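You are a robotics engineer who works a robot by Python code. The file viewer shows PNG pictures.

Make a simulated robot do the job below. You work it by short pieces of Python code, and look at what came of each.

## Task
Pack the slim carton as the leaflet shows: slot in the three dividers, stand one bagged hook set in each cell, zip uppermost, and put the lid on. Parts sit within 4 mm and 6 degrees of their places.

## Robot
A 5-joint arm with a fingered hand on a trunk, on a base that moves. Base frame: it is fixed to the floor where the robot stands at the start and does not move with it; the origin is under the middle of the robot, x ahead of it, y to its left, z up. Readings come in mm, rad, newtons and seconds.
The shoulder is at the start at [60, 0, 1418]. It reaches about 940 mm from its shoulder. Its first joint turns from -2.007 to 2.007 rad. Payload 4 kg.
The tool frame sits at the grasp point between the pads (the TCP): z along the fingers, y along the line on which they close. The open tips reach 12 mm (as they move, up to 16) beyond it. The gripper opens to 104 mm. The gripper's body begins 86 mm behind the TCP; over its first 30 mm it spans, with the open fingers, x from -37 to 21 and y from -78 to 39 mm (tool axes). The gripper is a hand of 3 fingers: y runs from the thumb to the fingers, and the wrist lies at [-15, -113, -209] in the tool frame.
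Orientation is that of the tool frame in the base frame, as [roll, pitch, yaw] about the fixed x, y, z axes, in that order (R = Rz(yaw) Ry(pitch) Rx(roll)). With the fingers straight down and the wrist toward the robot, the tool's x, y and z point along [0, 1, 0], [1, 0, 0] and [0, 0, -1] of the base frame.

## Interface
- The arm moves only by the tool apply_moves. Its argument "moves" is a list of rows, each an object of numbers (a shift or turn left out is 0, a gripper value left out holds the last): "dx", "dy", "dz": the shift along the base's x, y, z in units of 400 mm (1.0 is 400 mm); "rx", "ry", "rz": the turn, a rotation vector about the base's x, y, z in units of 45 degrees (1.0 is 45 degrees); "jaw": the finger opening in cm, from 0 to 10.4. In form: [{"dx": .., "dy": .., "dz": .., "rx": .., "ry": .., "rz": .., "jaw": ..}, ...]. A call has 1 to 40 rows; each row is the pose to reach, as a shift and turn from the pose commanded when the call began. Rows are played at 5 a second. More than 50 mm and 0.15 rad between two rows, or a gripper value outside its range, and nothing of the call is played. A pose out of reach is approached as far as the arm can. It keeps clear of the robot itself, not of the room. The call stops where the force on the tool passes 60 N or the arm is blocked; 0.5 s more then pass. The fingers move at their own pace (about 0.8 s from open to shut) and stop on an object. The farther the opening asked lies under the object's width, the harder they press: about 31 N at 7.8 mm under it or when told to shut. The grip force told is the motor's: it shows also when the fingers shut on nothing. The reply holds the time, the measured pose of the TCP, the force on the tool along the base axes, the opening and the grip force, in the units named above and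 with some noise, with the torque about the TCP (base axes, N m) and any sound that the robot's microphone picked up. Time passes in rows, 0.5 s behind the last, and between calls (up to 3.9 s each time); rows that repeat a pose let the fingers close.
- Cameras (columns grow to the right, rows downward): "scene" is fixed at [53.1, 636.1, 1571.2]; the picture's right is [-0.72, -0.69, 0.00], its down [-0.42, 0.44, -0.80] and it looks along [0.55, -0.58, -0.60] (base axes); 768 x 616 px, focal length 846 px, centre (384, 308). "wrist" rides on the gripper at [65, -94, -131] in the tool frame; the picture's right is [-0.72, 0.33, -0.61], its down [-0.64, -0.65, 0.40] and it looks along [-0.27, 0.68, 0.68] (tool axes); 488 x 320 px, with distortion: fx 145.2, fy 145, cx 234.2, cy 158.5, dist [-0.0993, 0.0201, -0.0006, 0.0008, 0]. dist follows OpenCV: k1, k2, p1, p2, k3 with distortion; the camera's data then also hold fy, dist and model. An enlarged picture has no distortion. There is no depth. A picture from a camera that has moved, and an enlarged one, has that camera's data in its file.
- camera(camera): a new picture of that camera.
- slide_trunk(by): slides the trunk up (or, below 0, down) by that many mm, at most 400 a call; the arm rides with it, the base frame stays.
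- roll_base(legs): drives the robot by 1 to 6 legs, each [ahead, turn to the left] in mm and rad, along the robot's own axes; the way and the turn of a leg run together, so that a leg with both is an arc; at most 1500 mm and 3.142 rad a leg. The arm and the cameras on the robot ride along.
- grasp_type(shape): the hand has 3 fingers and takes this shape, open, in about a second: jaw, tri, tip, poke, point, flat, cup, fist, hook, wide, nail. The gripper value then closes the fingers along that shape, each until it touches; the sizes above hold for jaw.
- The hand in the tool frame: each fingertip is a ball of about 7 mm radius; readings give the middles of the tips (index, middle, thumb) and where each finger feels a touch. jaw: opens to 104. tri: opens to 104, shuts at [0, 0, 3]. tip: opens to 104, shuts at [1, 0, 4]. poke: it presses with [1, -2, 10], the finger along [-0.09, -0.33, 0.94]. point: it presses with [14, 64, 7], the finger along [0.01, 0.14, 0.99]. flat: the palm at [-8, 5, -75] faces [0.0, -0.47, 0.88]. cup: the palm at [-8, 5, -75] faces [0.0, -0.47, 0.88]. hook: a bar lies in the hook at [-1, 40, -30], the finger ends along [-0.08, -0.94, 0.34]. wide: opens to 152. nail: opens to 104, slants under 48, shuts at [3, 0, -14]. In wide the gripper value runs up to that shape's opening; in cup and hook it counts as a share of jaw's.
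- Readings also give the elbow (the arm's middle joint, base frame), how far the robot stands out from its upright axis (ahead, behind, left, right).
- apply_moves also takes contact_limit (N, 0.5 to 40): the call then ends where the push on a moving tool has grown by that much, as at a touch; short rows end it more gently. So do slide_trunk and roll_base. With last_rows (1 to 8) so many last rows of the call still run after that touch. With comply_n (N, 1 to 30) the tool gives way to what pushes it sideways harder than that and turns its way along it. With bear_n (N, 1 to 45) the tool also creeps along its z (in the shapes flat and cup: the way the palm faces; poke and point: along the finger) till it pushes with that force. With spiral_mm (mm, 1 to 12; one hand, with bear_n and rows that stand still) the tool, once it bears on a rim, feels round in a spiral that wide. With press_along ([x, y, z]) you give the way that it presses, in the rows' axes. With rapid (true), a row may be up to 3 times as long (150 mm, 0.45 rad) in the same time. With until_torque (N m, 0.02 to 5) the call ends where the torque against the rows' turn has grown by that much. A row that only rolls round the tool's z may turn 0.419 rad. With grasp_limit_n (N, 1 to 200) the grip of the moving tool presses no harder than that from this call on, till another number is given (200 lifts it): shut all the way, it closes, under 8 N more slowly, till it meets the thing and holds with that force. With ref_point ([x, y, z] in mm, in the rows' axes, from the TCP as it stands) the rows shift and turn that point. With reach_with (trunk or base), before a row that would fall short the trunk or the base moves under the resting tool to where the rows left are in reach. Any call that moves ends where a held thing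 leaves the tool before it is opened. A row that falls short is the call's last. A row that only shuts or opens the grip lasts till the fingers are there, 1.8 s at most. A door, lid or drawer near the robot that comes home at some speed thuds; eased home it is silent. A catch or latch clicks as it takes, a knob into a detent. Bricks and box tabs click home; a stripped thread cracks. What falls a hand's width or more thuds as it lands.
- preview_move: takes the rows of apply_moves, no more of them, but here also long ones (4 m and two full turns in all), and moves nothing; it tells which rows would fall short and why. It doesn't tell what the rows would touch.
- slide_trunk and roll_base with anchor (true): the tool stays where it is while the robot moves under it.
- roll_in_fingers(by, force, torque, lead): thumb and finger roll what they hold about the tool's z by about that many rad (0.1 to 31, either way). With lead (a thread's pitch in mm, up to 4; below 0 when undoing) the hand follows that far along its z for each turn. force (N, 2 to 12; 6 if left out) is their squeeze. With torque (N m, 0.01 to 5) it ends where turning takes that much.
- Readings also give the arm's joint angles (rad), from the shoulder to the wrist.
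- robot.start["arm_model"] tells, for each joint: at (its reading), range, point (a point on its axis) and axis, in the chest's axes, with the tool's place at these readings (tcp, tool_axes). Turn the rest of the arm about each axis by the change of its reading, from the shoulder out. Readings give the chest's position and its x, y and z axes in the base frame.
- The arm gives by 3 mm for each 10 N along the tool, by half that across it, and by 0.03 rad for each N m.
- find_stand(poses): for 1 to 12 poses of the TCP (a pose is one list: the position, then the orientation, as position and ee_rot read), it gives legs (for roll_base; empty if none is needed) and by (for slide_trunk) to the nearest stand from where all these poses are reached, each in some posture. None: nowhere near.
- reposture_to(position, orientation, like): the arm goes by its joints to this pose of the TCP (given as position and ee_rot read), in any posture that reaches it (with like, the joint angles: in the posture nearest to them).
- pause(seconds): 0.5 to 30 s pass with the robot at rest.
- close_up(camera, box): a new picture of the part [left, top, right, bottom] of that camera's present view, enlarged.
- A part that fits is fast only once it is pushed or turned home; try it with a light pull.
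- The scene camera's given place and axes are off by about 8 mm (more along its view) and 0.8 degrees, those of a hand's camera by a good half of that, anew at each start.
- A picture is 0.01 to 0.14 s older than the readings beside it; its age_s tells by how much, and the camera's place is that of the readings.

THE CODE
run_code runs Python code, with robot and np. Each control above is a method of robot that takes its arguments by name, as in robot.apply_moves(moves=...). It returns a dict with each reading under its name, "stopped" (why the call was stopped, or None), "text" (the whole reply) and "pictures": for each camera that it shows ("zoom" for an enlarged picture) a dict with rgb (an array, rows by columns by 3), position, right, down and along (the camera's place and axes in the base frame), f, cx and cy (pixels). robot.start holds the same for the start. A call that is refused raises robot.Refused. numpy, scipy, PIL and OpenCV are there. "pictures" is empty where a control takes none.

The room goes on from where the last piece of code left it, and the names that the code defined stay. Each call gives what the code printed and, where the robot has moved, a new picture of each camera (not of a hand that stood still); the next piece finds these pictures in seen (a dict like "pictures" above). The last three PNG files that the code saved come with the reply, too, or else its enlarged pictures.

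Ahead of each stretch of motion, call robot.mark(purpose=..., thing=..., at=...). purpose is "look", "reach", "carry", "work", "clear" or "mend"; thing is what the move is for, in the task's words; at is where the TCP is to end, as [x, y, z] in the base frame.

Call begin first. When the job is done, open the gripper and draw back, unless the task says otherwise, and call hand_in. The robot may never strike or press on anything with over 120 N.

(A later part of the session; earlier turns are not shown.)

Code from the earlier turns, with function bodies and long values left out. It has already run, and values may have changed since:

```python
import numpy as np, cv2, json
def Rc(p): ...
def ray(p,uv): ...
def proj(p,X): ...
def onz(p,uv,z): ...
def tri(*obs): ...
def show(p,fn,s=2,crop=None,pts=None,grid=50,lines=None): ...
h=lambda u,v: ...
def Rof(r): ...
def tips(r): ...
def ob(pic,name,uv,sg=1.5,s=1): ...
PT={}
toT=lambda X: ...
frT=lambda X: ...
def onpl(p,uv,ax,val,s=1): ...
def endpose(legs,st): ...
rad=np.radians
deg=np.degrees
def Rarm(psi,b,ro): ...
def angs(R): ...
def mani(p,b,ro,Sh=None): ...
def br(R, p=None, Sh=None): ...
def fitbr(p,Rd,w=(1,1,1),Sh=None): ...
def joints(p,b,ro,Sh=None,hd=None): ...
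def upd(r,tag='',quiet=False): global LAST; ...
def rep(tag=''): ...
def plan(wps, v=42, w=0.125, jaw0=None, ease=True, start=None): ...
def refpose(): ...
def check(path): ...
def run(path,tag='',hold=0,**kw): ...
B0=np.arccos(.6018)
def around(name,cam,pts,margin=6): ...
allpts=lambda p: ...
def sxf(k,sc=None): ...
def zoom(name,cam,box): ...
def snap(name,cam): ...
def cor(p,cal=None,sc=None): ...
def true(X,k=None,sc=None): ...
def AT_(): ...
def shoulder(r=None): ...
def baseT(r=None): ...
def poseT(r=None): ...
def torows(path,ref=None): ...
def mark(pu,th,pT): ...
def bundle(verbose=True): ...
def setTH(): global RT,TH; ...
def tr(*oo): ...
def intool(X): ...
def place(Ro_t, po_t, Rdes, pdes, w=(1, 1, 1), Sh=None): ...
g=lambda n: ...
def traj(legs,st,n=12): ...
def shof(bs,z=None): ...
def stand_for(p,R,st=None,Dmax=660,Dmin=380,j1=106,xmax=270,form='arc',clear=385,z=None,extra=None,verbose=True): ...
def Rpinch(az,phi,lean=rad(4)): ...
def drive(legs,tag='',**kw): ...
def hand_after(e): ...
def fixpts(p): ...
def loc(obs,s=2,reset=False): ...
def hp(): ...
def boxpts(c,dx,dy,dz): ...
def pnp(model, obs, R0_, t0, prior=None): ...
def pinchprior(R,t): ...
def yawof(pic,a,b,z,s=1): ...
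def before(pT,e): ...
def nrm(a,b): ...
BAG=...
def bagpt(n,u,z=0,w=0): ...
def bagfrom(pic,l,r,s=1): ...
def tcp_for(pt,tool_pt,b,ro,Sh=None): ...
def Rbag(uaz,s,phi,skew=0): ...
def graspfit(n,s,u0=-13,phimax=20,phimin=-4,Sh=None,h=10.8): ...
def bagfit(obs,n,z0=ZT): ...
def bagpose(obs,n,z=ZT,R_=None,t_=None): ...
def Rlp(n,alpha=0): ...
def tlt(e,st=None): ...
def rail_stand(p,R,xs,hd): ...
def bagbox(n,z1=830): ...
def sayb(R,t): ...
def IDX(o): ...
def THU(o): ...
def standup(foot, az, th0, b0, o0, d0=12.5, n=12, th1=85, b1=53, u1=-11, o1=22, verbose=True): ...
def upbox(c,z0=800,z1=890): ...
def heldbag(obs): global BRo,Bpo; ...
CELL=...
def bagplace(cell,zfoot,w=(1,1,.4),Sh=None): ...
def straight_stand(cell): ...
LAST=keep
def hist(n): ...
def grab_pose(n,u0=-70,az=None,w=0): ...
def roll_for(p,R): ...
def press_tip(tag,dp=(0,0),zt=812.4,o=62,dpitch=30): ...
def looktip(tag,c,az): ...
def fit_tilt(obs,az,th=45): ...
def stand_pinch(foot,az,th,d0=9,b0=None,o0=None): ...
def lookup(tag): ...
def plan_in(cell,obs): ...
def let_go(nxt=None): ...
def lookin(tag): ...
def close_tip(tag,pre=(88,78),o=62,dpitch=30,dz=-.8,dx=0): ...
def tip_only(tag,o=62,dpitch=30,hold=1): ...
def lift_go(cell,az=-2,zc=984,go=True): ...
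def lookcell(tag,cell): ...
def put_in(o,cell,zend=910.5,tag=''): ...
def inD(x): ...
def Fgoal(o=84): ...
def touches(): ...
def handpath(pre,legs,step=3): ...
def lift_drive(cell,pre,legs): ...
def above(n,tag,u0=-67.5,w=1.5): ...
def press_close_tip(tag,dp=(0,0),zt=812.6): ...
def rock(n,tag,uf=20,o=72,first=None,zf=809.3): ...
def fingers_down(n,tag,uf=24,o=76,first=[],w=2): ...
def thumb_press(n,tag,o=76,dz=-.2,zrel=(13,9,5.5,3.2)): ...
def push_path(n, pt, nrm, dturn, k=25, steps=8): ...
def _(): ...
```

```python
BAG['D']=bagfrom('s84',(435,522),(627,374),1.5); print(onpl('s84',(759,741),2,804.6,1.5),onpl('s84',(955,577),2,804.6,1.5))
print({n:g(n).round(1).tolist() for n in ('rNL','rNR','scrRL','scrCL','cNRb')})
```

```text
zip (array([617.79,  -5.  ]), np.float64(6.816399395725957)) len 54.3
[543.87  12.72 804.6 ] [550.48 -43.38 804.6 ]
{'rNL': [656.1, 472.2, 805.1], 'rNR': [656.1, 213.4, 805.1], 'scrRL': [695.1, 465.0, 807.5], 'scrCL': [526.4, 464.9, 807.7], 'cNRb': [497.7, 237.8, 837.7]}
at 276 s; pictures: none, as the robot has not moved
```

```python
def _():
    b=rad(55); I=lambda o:IDX(o)+[6,0,0]; p0,Rr=refpose(); x0=p0+Rr@I(96)
    pp=push_path('D',(9.5,-21),(-1,0),-8,steps=2); path=[]
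    for x in pp[1:]:
        q=tcp_for(np.r_[x-pp[0]+x0[:2],809.3],I(96),b,0); path.append((q,mani(q,b,0)[0],96.,b,0.))
    BAG['D']=(np.array([613.,-9.]),1.)
    p,R=grab_pose('D',-67.5); legs,en=stand_for(p,R,form='arc',Dmin=500,Dmax=600); pre=before(np.r_[p[:2],885],en); print(pre,handpath(pre,legs))
    q=path[-1][0]
    path+=plan([(q+[3,0,10],b,0,96),(q+[-8,-6,45],b,0,88),(pre,B0+rad(2.2),0,77)],v=30,start=np.r_[q,b,0,96],jaw0=96); check(path)
    mark('mend','bagged hook set',p)
    run(path,'up'); drive(legs,'stand D')
    q=around('s85','scene',bagbox('D',830),14); show(q,'b.png',1.5)
    q=around('w85','wrist',np.r_[bagbox('D',820),[PT['rNR'],PT['scrRR'],PT['cFR']]],10); show(q,'a.png',2,pts=fixpts(q))
_()
```

```text
end zip [613.76  -9.78] -1.4 push 4.2
arc legs [(np.float64(276.6), np.float64(-12.3))] end [-45.08 -95.25] 92.1 az 1.0 D 600 leg 521
[ 599.05 -148.51  885.  ] [[599.0, -149.0], [595.0, -114.0], [592.0, -79.0], [591.0, -44.0], [592.0, -9.0]]
rows 9 jmin [ 1.45  1.18  1.23 -0.12  0.  ] jmax [ 1.59  1.4   1.46 -0.1   0.  ]
   preview: every row is in reach
fingertips at the last pose, as now bent (base frame): [[640.0, -184.0, 880.0], [643.0, -201.0, 880.0], [531.0, -206.0, 885.0]]
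[up] t=278.1 stop=None pT=[ 599.12 -146.42  886.3 ] b=55.3 ro=0.5 off=0.03 F=[ 0.   0.  -0.3] M=[ 0.02 -0.02 -0.03] open=77.3 grip=0.0 base=[  -5.31 -368.38],104.4 sh=[ -20.24 -310.27 1297.9 ]
     joints allow a turn about the tool's z of: [0.0, 0.0]
[stand D] t=280.3 stop=None pT=[591.52  -3.25 885.7 ] b=55.2 ro=0.1 off=-0.00 F=[ 0.43 -0.36  0.3 ] M=[-0.06 -0.01  0.  ] open=77.6 grip=0.1 base=[-45.58 -90.3 ],92.2 sh=[ -47.91  -30.35 1298.98]
at 280 s; pictures: scene, wrist, b.png, a.png
```

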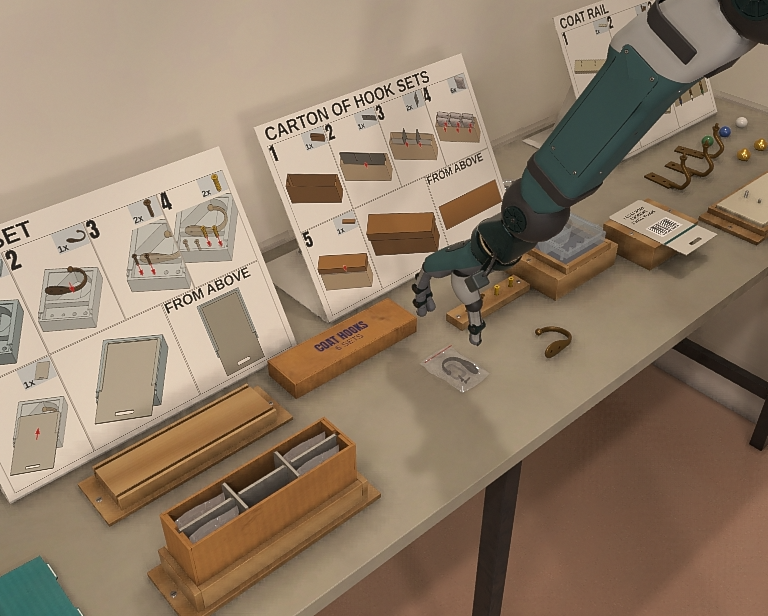

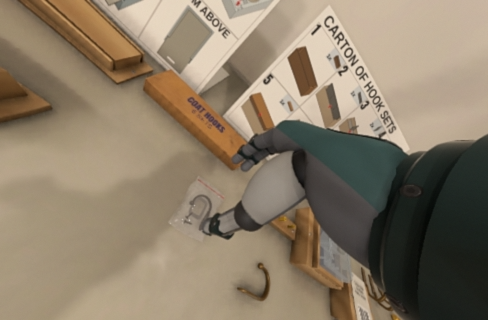

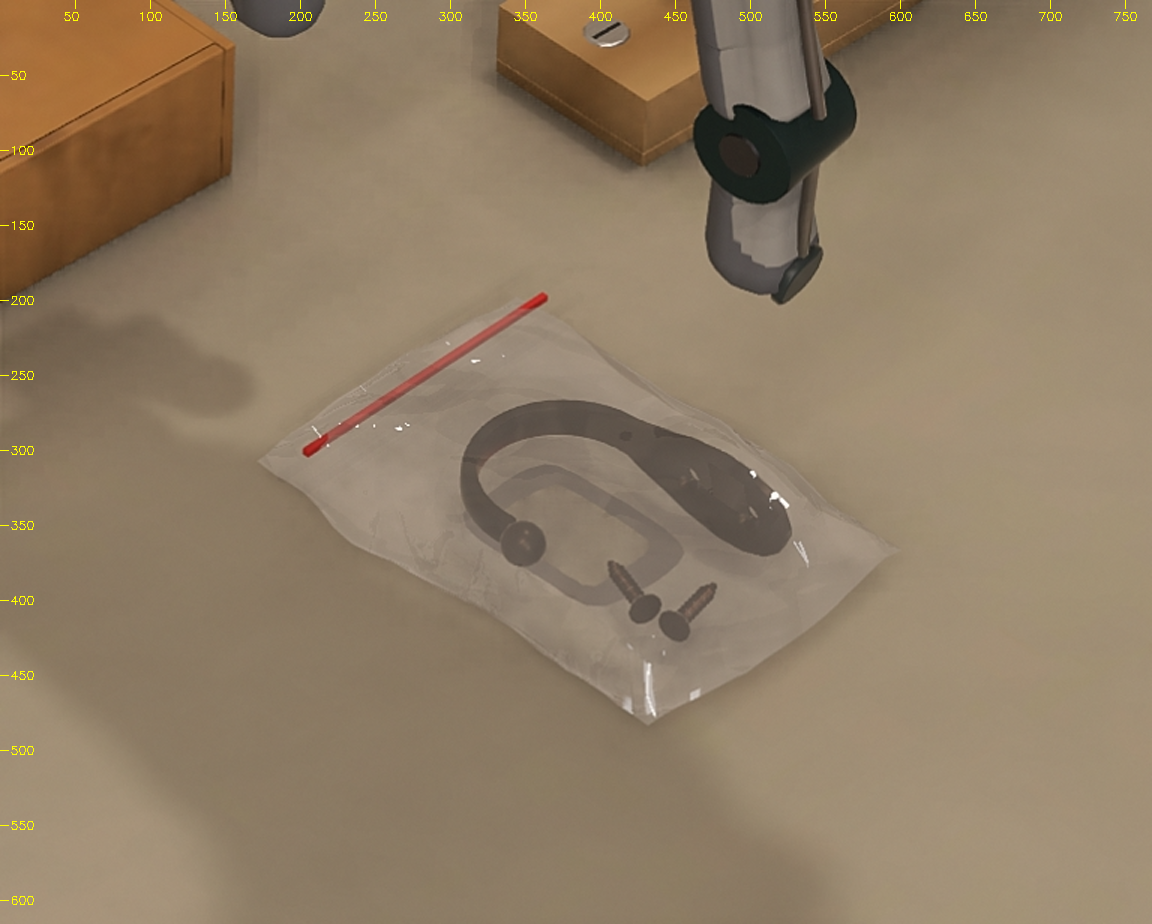

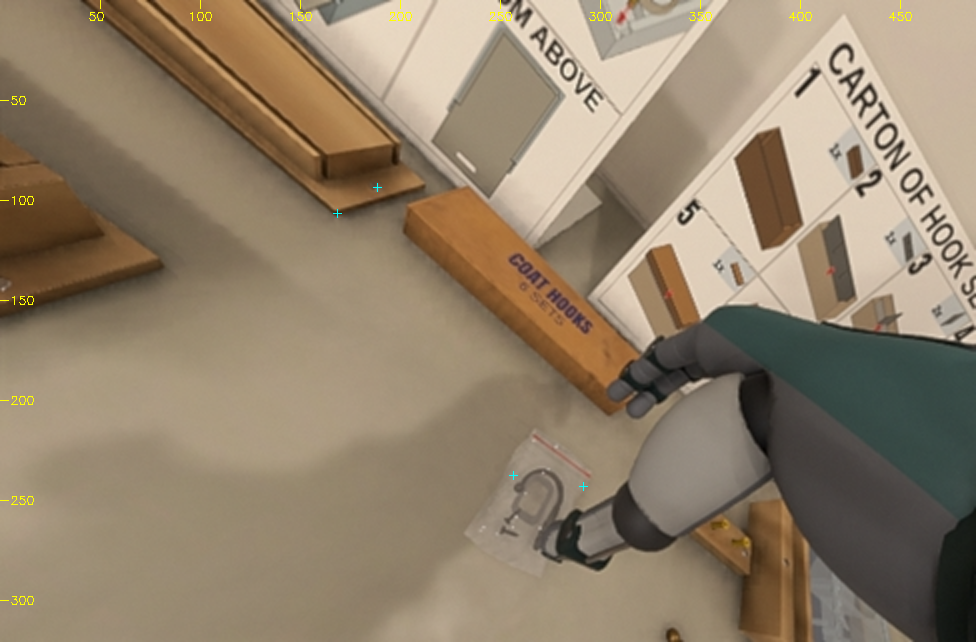

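```python
BAG['D']=bagfrom('s85',(304,453),(547,296),1.5)
PT['zDl']=frT(bagpt('D',0,813.4,27)); PT['zDr']=frT(bagpt('D',0,813.4,-27))
loc({'w85':dict(rNR=(336,211),scrRR=(377,187),zDl=(532,436),zDr=(591,477))})
above('D','86',w=3)
```

```text
zip (array([614.74,  -8.27]), np.float64(1.9331839265499675)) len 54.4
loc cost 1.5 tcp moved by [ 0.08 -0.86  0.  ] dyaw 0.22 +- 0.32 [('rNR', [0.3, 0.3]), ('scrRR', [-0.5, -1.2]), ('zDl', [1.2, -0.2]), ('zDr', [-0.8, 0.7])]
[593.75  -6.68 811.41] 1.0620965858060762
rows 4 jmin [ 1.59  1.22  1.32 -0.12 -0.  ] jmax [ 1.59  1.33  1.42 -0.1   0.  ]
   preview: every row is in reach
fingertips at the last pose, as now bent (base frame): [[638.0, -53.0, 827.0], [638.0, -70.0, 827.0], [546.0, -52.0, 831.0]]
[above D] t=281.6 stop=None pT=[593.29  -7.28 832.5 ] b=55.2 ro=-0.1 off=0.20 F=[0.17 0.32 0.2 ] M=[ 0.01 -0.02 -0.04] open=77.6 grip=0.2 base=[-44.6  -93.23],92.4 sh=[ -47.13  -33.28 1300.2 ]
     joints allow a turn about the tool's z of: [0.0, 0.0]
at 282 s; pictures: scene, wrist, a.png, b.png
```

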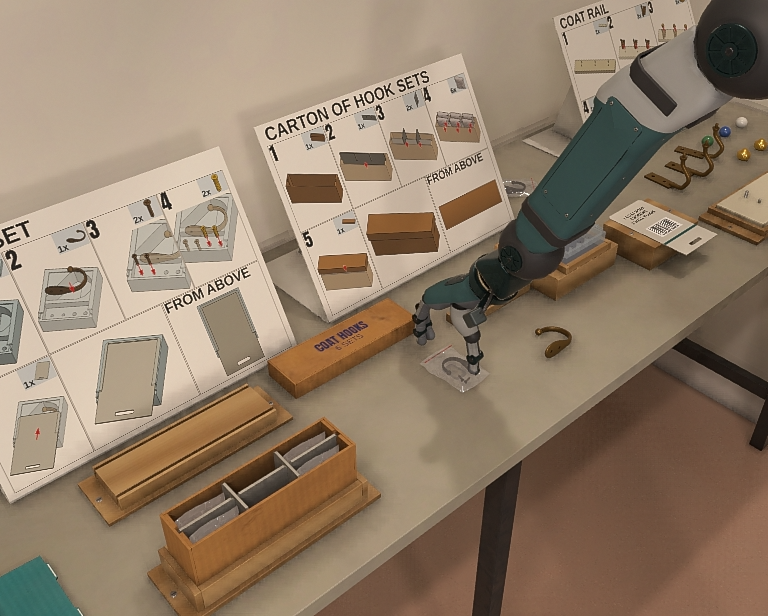

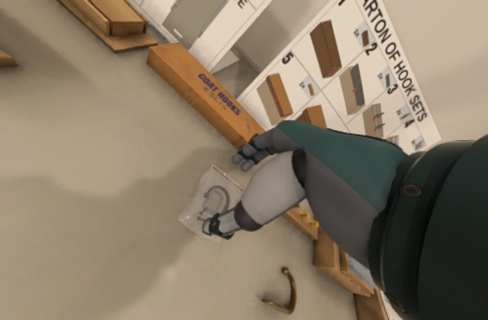

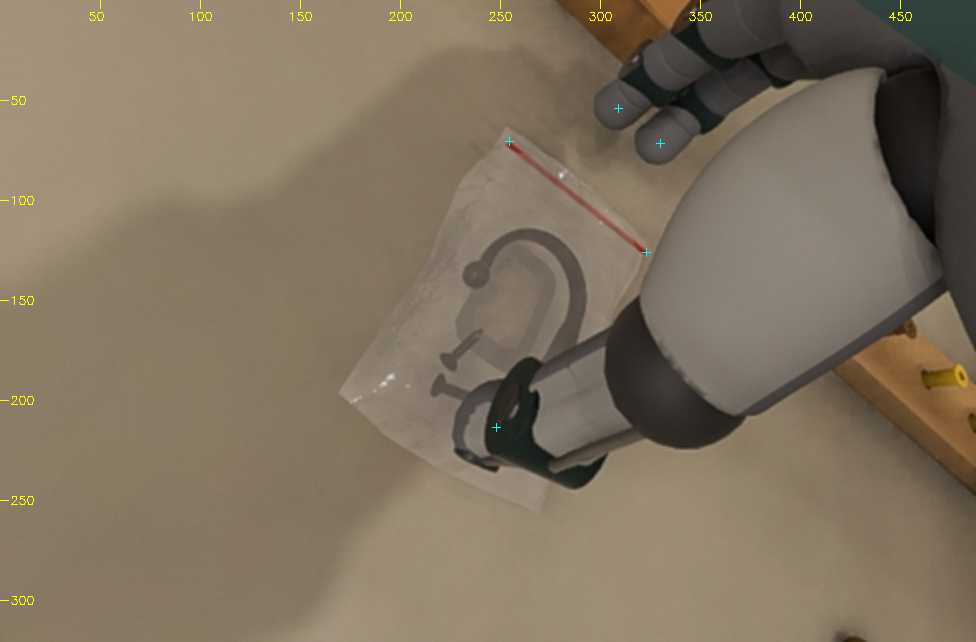

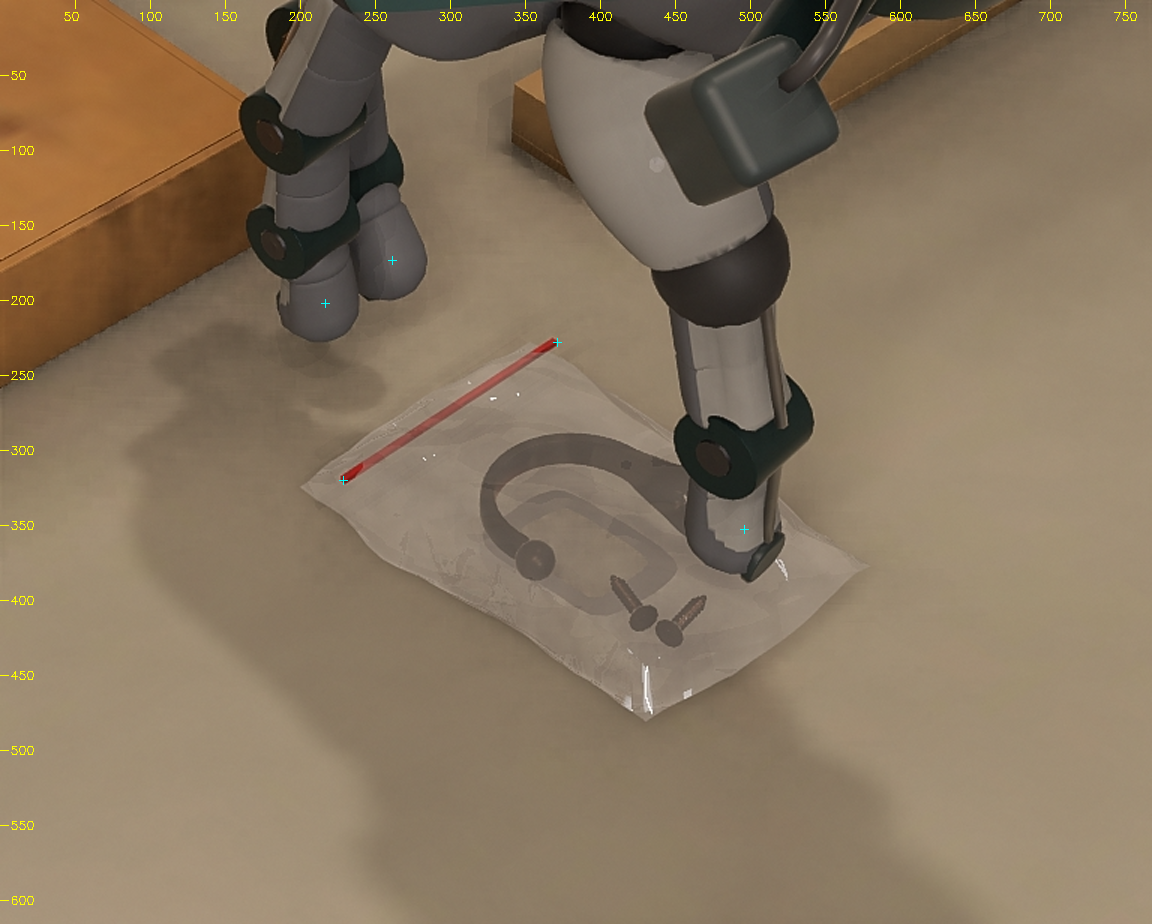

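```python
THC=press_close_tip('D',dp=(0,1),zt=811.0); looktip('87',THC,rad(1))
```

```text
[press D] t=283.3 stop=stopped in row 5: the force on the tool changed by as much as was asked; the commanded pose now lies on the row's line, as far along as the tool got pT=[593.74  -5.53 813.1 ] b=55.2 ro=0.1 off=0.09 F=[-0.38 -0.23  0.7 ] M=[ 0.01 -0.06 -0.03] open=77.0 grip=0.0 base=[-44.7  -93.24],92.4 sh=[ -47.23  -33.29 1300.2 ]
     touch: [-, [-8.1, 46.0, 11.9], -] | joints allow a turn about the tool's z of: [0.0, 0.0] | stopped in row 5: the force on the tool changed by as much as was asked; the commanded pose now lies on the row's line, as far along as the tool got
[close D] t=284.2 stop=None pT=[593.63  -5.44 813.1 ] b=55.3 ro=0.1 off=0.09 F=[ 0.21 -0.08 -0.3 ] M=[ 0.02  0.   -0.02] open=68.7 grip=3.0 base=[-44.7  -93.24],92.4 sh=[ -47.23  -33.29 1300.2 ]
     mean force: [0.01, 0.05, 0.41] | touch: [[7.6, 39.0, -6.8], -, [0.0, -37.7, 7.0]] | joints allow a turn about the tool's z of: [0.0, 0.0]
thumb [546.78  -6.62 812.45]
[tip D] t=286.3 stop=None pT=[587.91  -4.34 838.3 ] b=24.9 ro=0.1 off=0.10 F=[-0.91  0.12 -0.3 ] M=[-0.    0.02 -0.01] open=58.6 grip=0.3 base=[-44.7  -93.24],92.4 sh=[ -47.23  -33.29 1300.3 ]
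     touch: [[7.0, 36.1, -10.9], -, [0.0, -33.4, 6.4]] | joints allow a turn about the tool's z of: [0.0, 0.0]
at 286 s; pictures: scene, wrist, a.png, b.png
```

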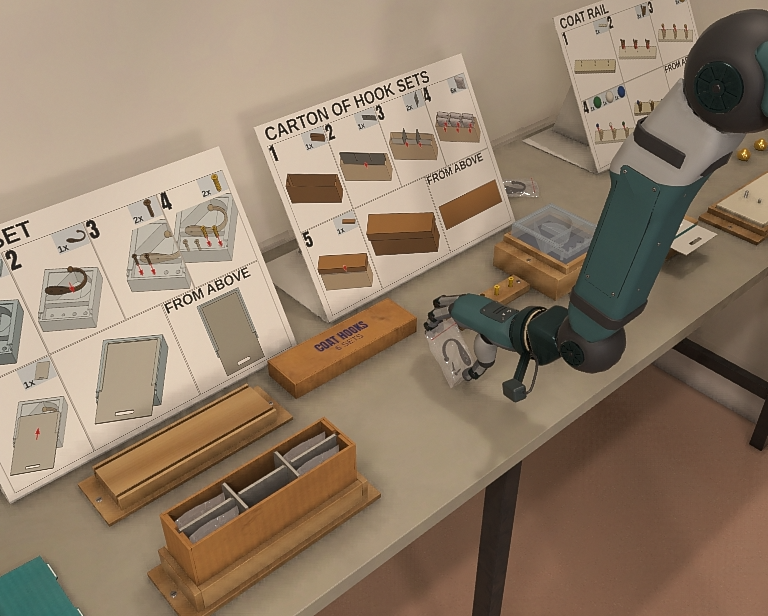

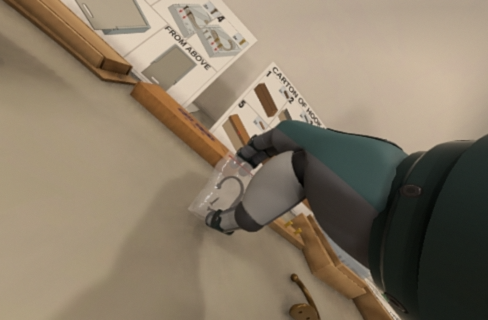

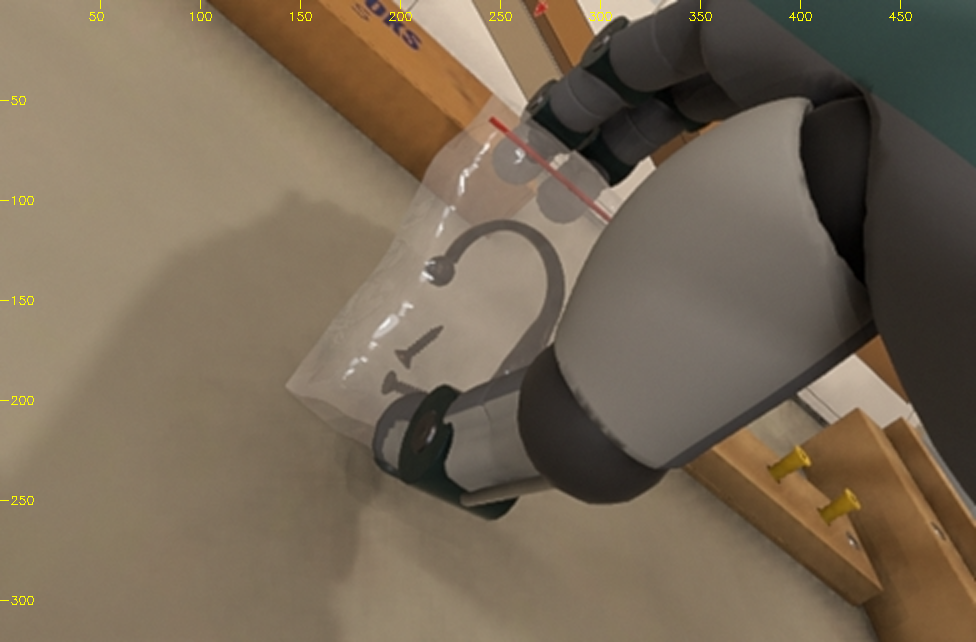

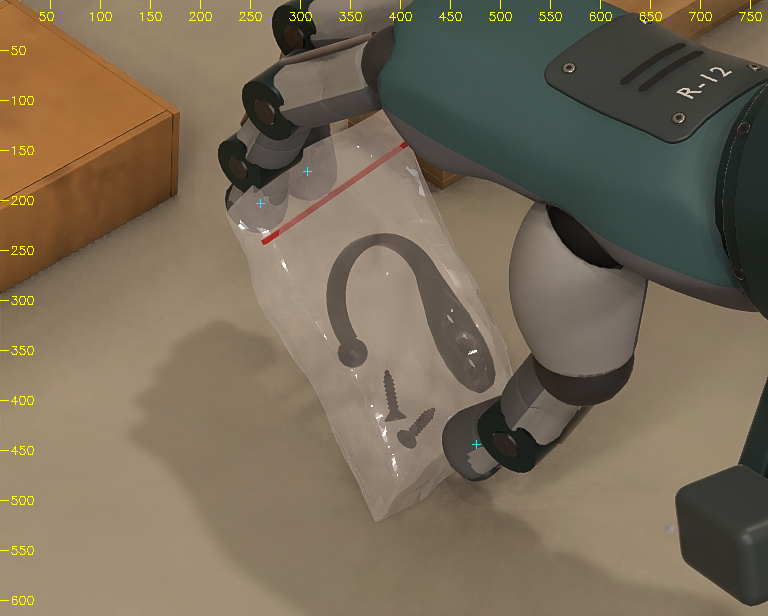

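```python
foot,th=fit_tilt({'w87':(2,dict(zl=(490,119),ball=(440,271),bl=(285,386),tl=(493,94))),'s87':(1,dict(zl=(262,243),zr=(407,144),ball=(353,353),bl=(376,521),tl=(227,214)))},rad(2))
def up_from(foot,th,tag):
    az=mani(hp(),br(poseT()[1],hp())[0],0)[1]; e=np.array([np.cos(az),np.sin(az),0]); n=np.array([-e[1],e[0],0]); p=hp()
    f=p+e*((foot-p)@e+.8)+n*.4*((foot-p)@n+1.5); f[2]=802.5; print(f,(foot-p)@e)
    if 40<th<56: stand_pinch(f,az,th,d0=12); lookup(tag)
up_from(foot,th,'88')
```

```text
pnp cost 28.3 t [615.99  -7.52 851.23] +- [0.34 0.27 0.42] rot [ 1.48 -4.95  5.22] +- [0.6  0.74 0.56] [('zl', [-0.6, 0.6]), ('zl', [0.6, -0.0]), ('zr', [-0.1, -1.6]), ('tl', [-1.5, -1.1])]
tilt 50.0 az 7.3 side 1.1 foot [567.43 -12.71 798.22] tips [[4.9, 9.5, -3.5], [4.3, -8.1, -3.7], [-65.4, 9.8, 24.3]] arm az 1.3
[568.11  -7.34 802.5 ] -20.663631921924296
first step [ 0.75 -2.42  4.53]
rows 14 jmin [ 1.6   1.19  1.55 -0.9   0.  ] jmax [ 1.6   1.39  1.62 -0.25  0.  ]
   preview: every row is in reach
fingertips at the last pose, as now bent (base frame): [[600.0, -52.0, 863.0], [600.0, -69.0, 862.0], [525.0, -52.0, 863.0]]
[stand up] t=289.6 stop=None pT=[565.21  -8.68 867.2 ] b=53.0 ro=0.2 off=-0.05 F=[-0.13  0.39  0.8 ] M=[-0.02 -0.   -0.01] open=16.8 grip=6.1 base=[-44.7  -93.24],92.4 sh=[ -47.23  -33.29 1300.2 ]
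     touch: [-, [-11.2, 7.7, 3.6], [0.4, -10.6, 3.5]] | joints allow a turn about the tool's z of: [0.0, 0.0]
at 290 s; pictures: scene, wrist, a.png, b.png
```

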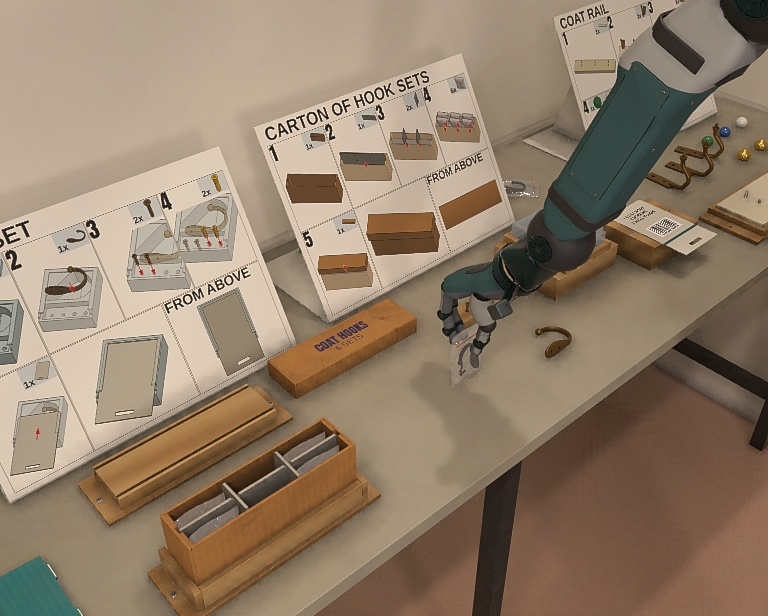

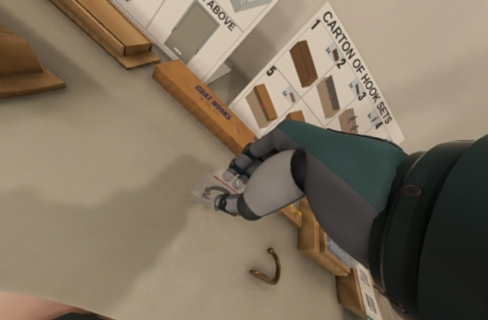

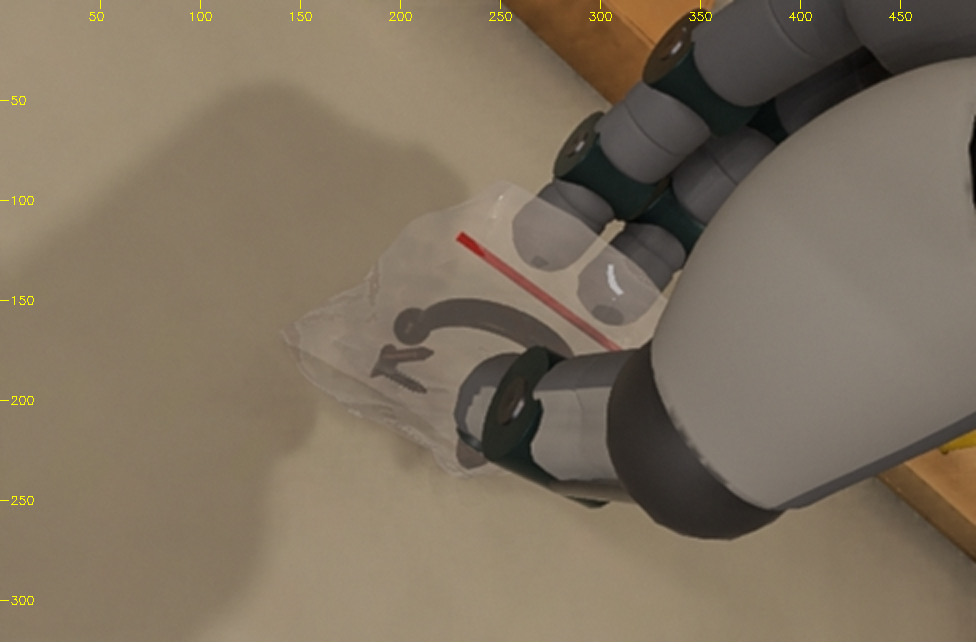

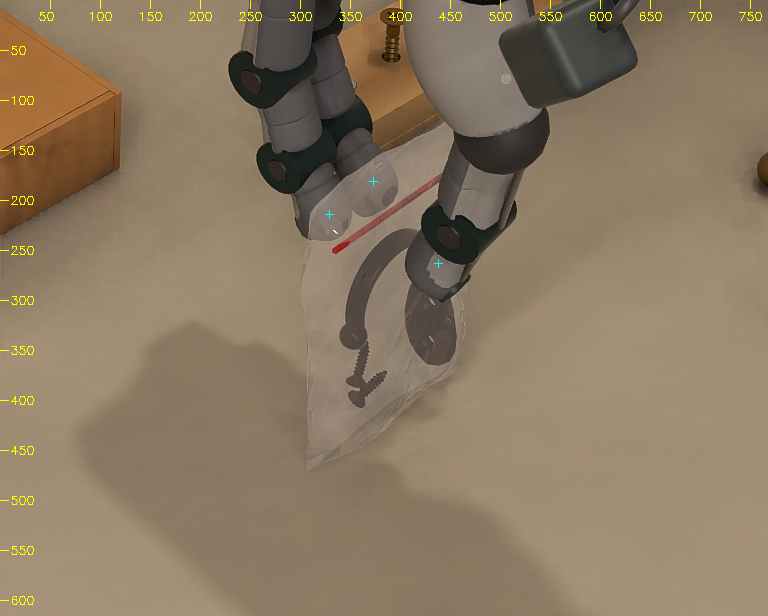

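```python
cell=('f','M')
if lift_go(cell,az=-1.5) is True: lookcell('89',cell)
```

```text
[[np.float64(381.32205102834604), 0]] [554.47 -33.98 984.  ]
rows 10 jmin [ 1.6   0.88  1.56 -0.26  0.  ] jmax [ 1.64  1.19  1.81 -0.21  0.  ]
   preview: every row is in reach
fingertips at the last pose, as now bent (base frame): [[565.0, -75.0, 980.0], [564.0, -92.0, 980.0], [533.0, -77.0, 979.0]]
[lift] t=292.0 stop=None pT=[554.43 -35.34 981.7 ] b=49.2 ro=-0.0 off=0.18 F=[ 0.16 -0.69  0.1 ] M=[ 0.02 -0.01 -0.03] open=15.8 grip=9.9 base=[-44.69 -93.34],92.4 sh=[ -47.22  -33.39 1300.21]
     touch: [[5.8, 9.2, 3.0], [-10.1, 8.9, 2.8], [0.4, -10.4, 2.6]] | joints allow a turn about the tool's z of: [0.0, 0.0]
[to cell] t=294.5 stop=None pT=[536.17 356.59 982.7 ] b=49.3 ro=0.2 off=0.09 F=[-0.14 -0.71 -0.7 ] M=[ 0.01  0.03 -0.05] open=14.9 grip=10.7 base=[-63.21 292.54],92.7 sh=[ -66.03  352.48 1299.35]
     touch: [[6.0, 8.0, 2.9], [-11.6, 8.5, 3.2], [0.0, -9.9, 2.8]]
at 294 s; pictures: scene, wrist, a.png, b.png, c.png
```

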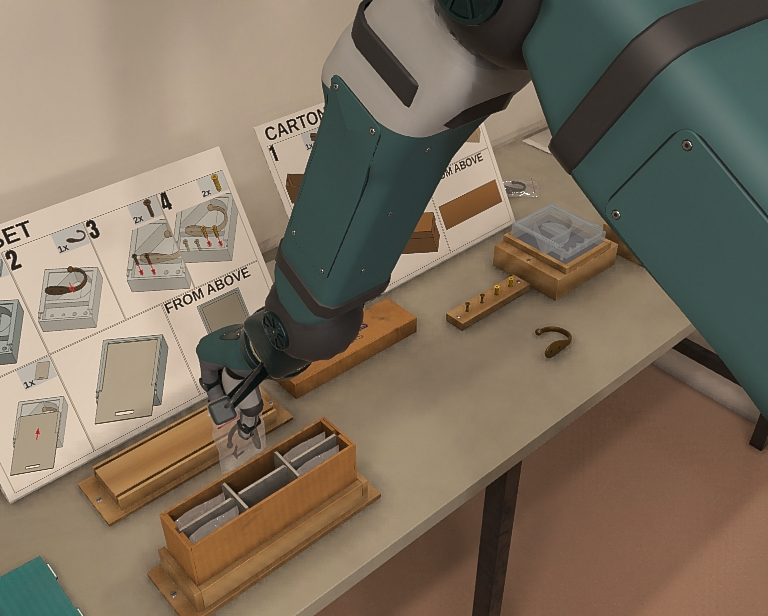

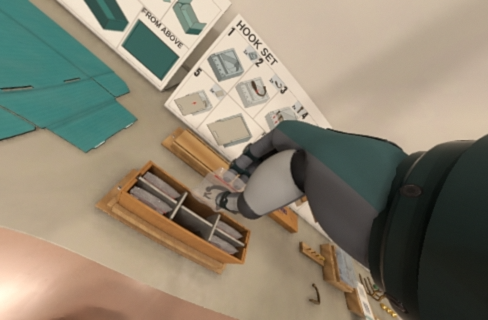

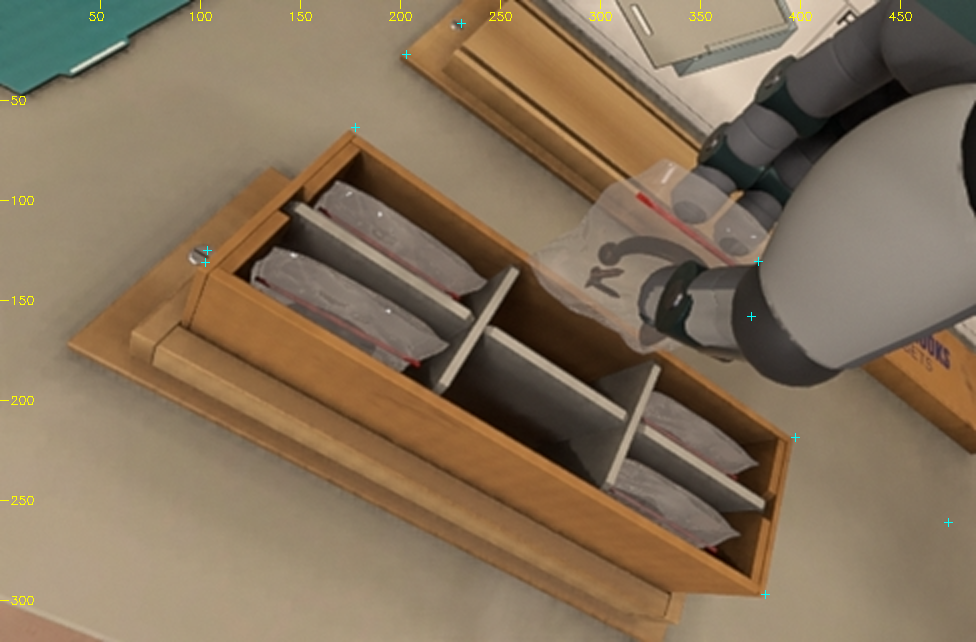

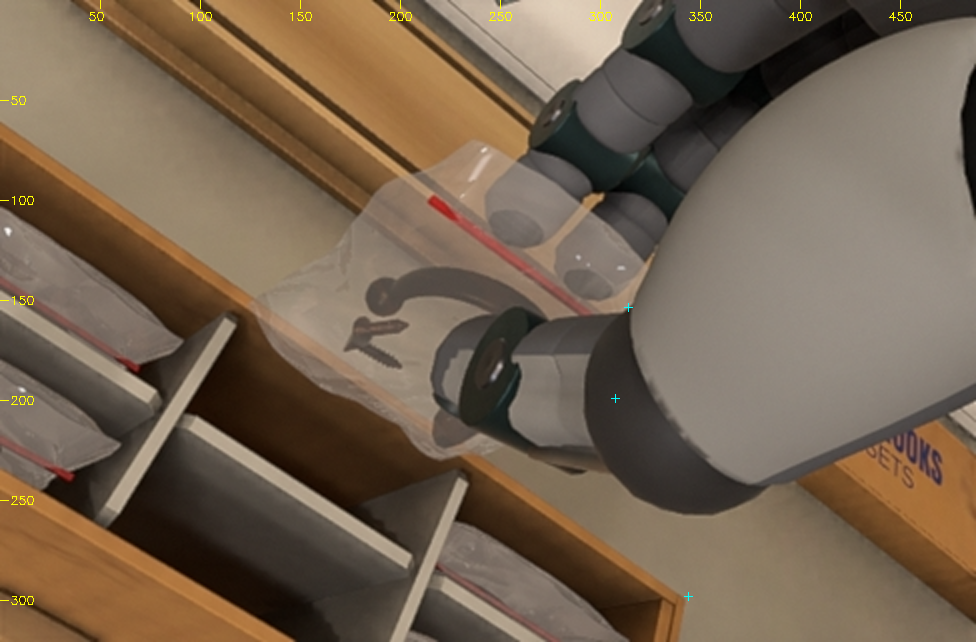

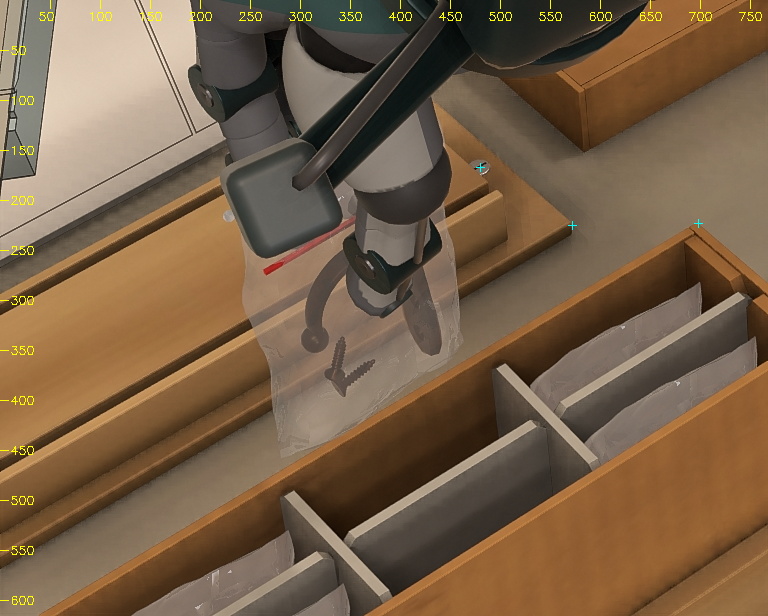

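```python
loc({'w89':dict(cFL=(351,131),cNL=(205,268),cFR=(793,440),cNR=(762,595),rNL=(403,56),scrRL=(456,26)),'w89h':dict(cFR=(684,600))})
o=plan_in(cell,{'w89h':(2,dict(zl=(429,200),ball=(383,296),bl=(253,300),t1=(409,324),t2=(402,366),tl=(479,140))),'s89':(1,dict(zl=(264,272),ball=(314,339),bl=(281,458),t1=(342,337),t2=(375,361),br=(464,344)))})
def over(o,cell,tag,dz=-4):
    p,b,ro,_=o
    mark('carry','bagged hook set',np.r_[p[:2],910])
    run(plan([(p+[0,0,dz+3],b,ro,0),(p+[0,0,dz],b,ro,0)],v=6,ease=False),'over')
    q=around('s'+tag,'scene',upbox(CELL[cell],880,950),10); show(q,'b.png',1.5,pts=fixpts(q))
    q=around('w'+tag,'wrist',upbox(CELL[cell],880,960),8); show(q,'a.png',2,pts=fixpts(q))
over(o,cell,'90')
```

```text
loc cost 4.7 tcp moved by [0.77 1.04 0.  ] dyaw -0.14 +- 0.17 [('cFL', [0.3, -0.1]), ('cNL', [-0.9, 0.1]), ('cFR', [-0.1, -0.7]), ('cNR', [0.7, 0.6]), ('rNL', [-0.1, 0.2]), ('scrRL', [1.3, -0.7]), ('cFR', [0.3, -0.1])]
pnp cost 45.6 t [546.27 354.46 988.55] +- [0.83 0.45 1.02] rot [-2.52 -0.49  1.62] +- [0.25 0.33 0.46] [('ball', [0.9, -0.1]), ('tl', [1.3, -1.9]), ('zl', [0.3, 1.3]), ('ball', [0.6, 0.6]), ('t1', [0.4, 0.9]), ('br', [-0.1, -2.0])]
  tips in bag axes [[-9.1, 8.8, -4.4], [-9.5, -8.4, -4.5], [-9.4, 4.5, 25.2]]
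zmid 10.4 foot now [536.77 350.97 915.55] cell [539.37 345.  ] -> tcp [540.4  349.09 970.35] b 49.8 ro 3.4 err [-0.38  0.01 -1.87] now [536.94 357.63 982.7 ]
[over] t=295.5 stop=None pT=[541.79 349.21 966.5 ] b=49.4 ro=3.2 off=-0.03 F=[-0.21 -1.02 -0.7 ] M=[ 0.01  0.02 -0.01] open=14.9 grip=10.3 base=[-62.   296.34],92.6 sh=[ -64.75  356.28 1299.5 ]
     touch: [[6.4, 7.7, 2.4], [-10.6, 9.1, 3.0], [-0.3, -10.1, 3.2]] | joints allow a turn about the tool's z of: [0.0, 0.0]
at 296 s; pictures: scene, wrist, b.png, a.png
```

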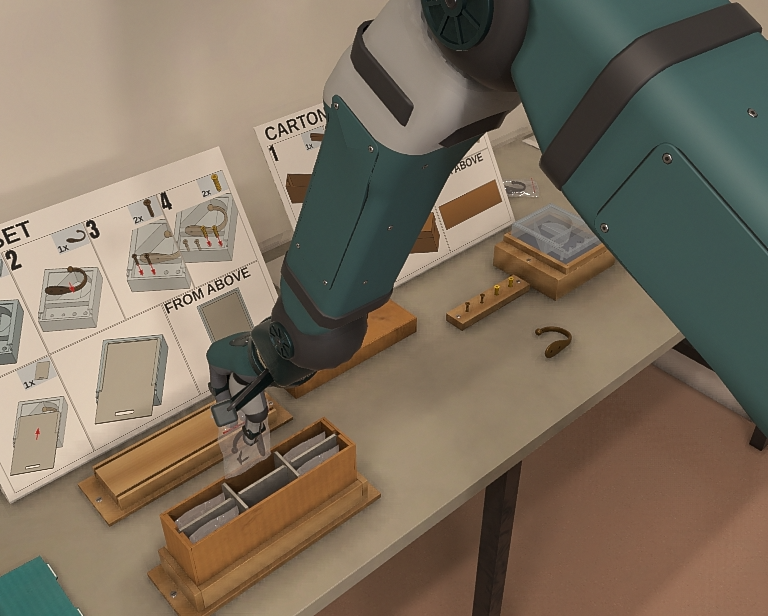

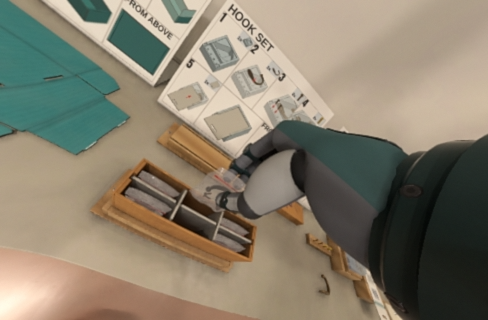

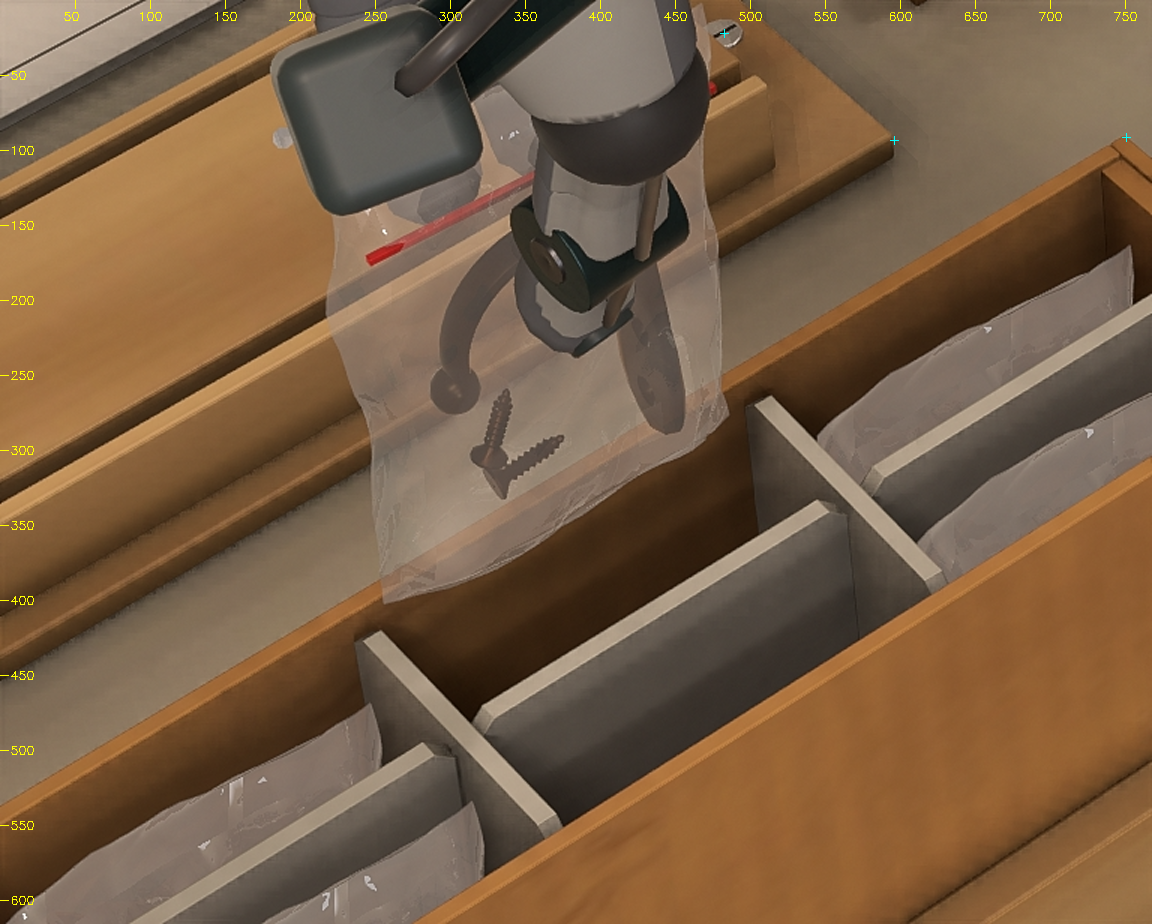

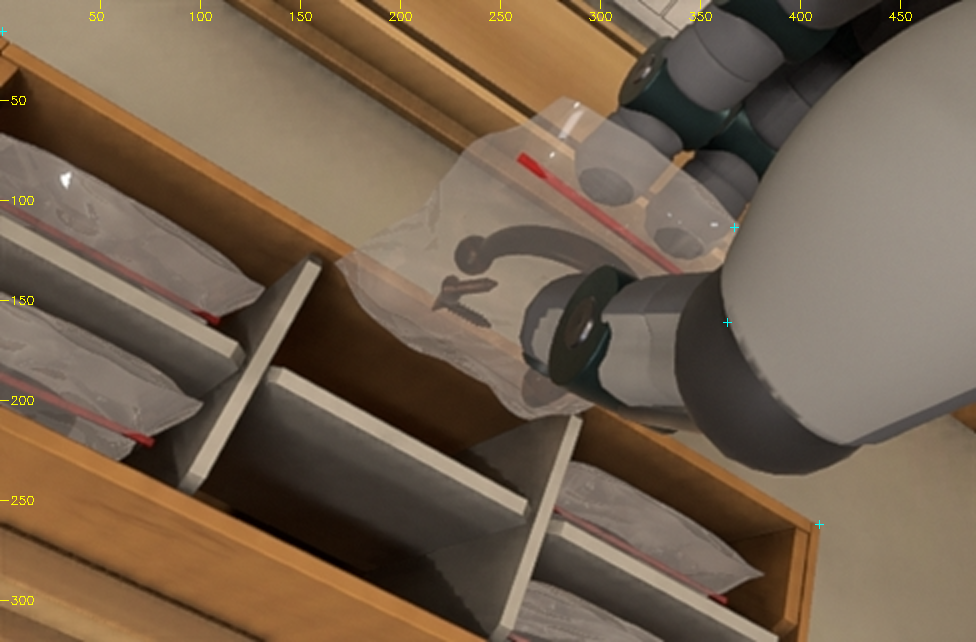

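```python
def finish_in(cell,tag,sbl,wbl,sbr,sL,sR,zend=910):
    c=tr(('w'+tag,wbl,2),('s'+tag,sbl,1.5)); z=c[0][2]
    bl=onpl('s'+tag,sbl,2,z,1.5); brr=onpl('s'+tag,sbr,2,z-.5,1.5); L=onpl('s'+tag,sL,2,895,1.5); Rr_=onpl('s'+tag,sR,2,895,1.5)
    dy=(L[1]+Rr_[1])/2-(bl[1]+brr[1])/2; dx=CELL[cell][0]+6.6-(bl[0]+brr[0])/2
    print(c,'bl',bl,'br',brr,'dividers',L,Rr_,'dx',round(dx,1),'dy',round(dy,1))
    if abs(dy)<5 and abs(dx)<5:
        p0,Rr=refpose(); b0,ro0,_=br(Rr,p0); pf=np.r_[p0[:2]+[.7*dx,dy],zend]
        mark('carry','bagged hook set',pf)
        run(plan([(np.r_[pf[:2],p0[2]-2],b0,ro0,0),(np.r_[pf[:2],p0[2]-16],b0,ro0,0),(pf,b0,ro0,0)],v=6,ease=False),'in',contact_limit=4)
    q=around('s'+tag+'b','scene',upbox(CELL[cell],880,935),14); show(q,'b.png',1,pts=fixpts(q))
finish_in(cell,'90',(385,604),(335,262),(729,414),(380,631),(756,404))
```

```text
(array([546.53, 375.03, 900.93]), [0.3, 0.3]) bl [546.72 375.26 900.93] br [544.54 318.19 900.43] dividers [547.87 376.14 895.  ] [547.98 311.47 895.  ] dx 0.3 dy -2.9
[in] t=298.2 stop=None pT=[540.69 346.81 910.3 ] b=49.7 ro=3.0 off=0.01 F=[-0.76  0.64  0.9 ] M=[-0.    0.02  0.03] open=14.9 grip=10.1 base=[-62.2  296.32],92.6 sh=[ -64.94  356.26 1299.5 ]
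     touch: [[4.9, 8.2, 2.7], [-10.8, 8.5, 3.1], [0.2, -9.4, 3.3]] | joints allow a turn about the tool's z of: [0.0, 0.0]
at 298 s; pictures: scene, wrist, b.png
```

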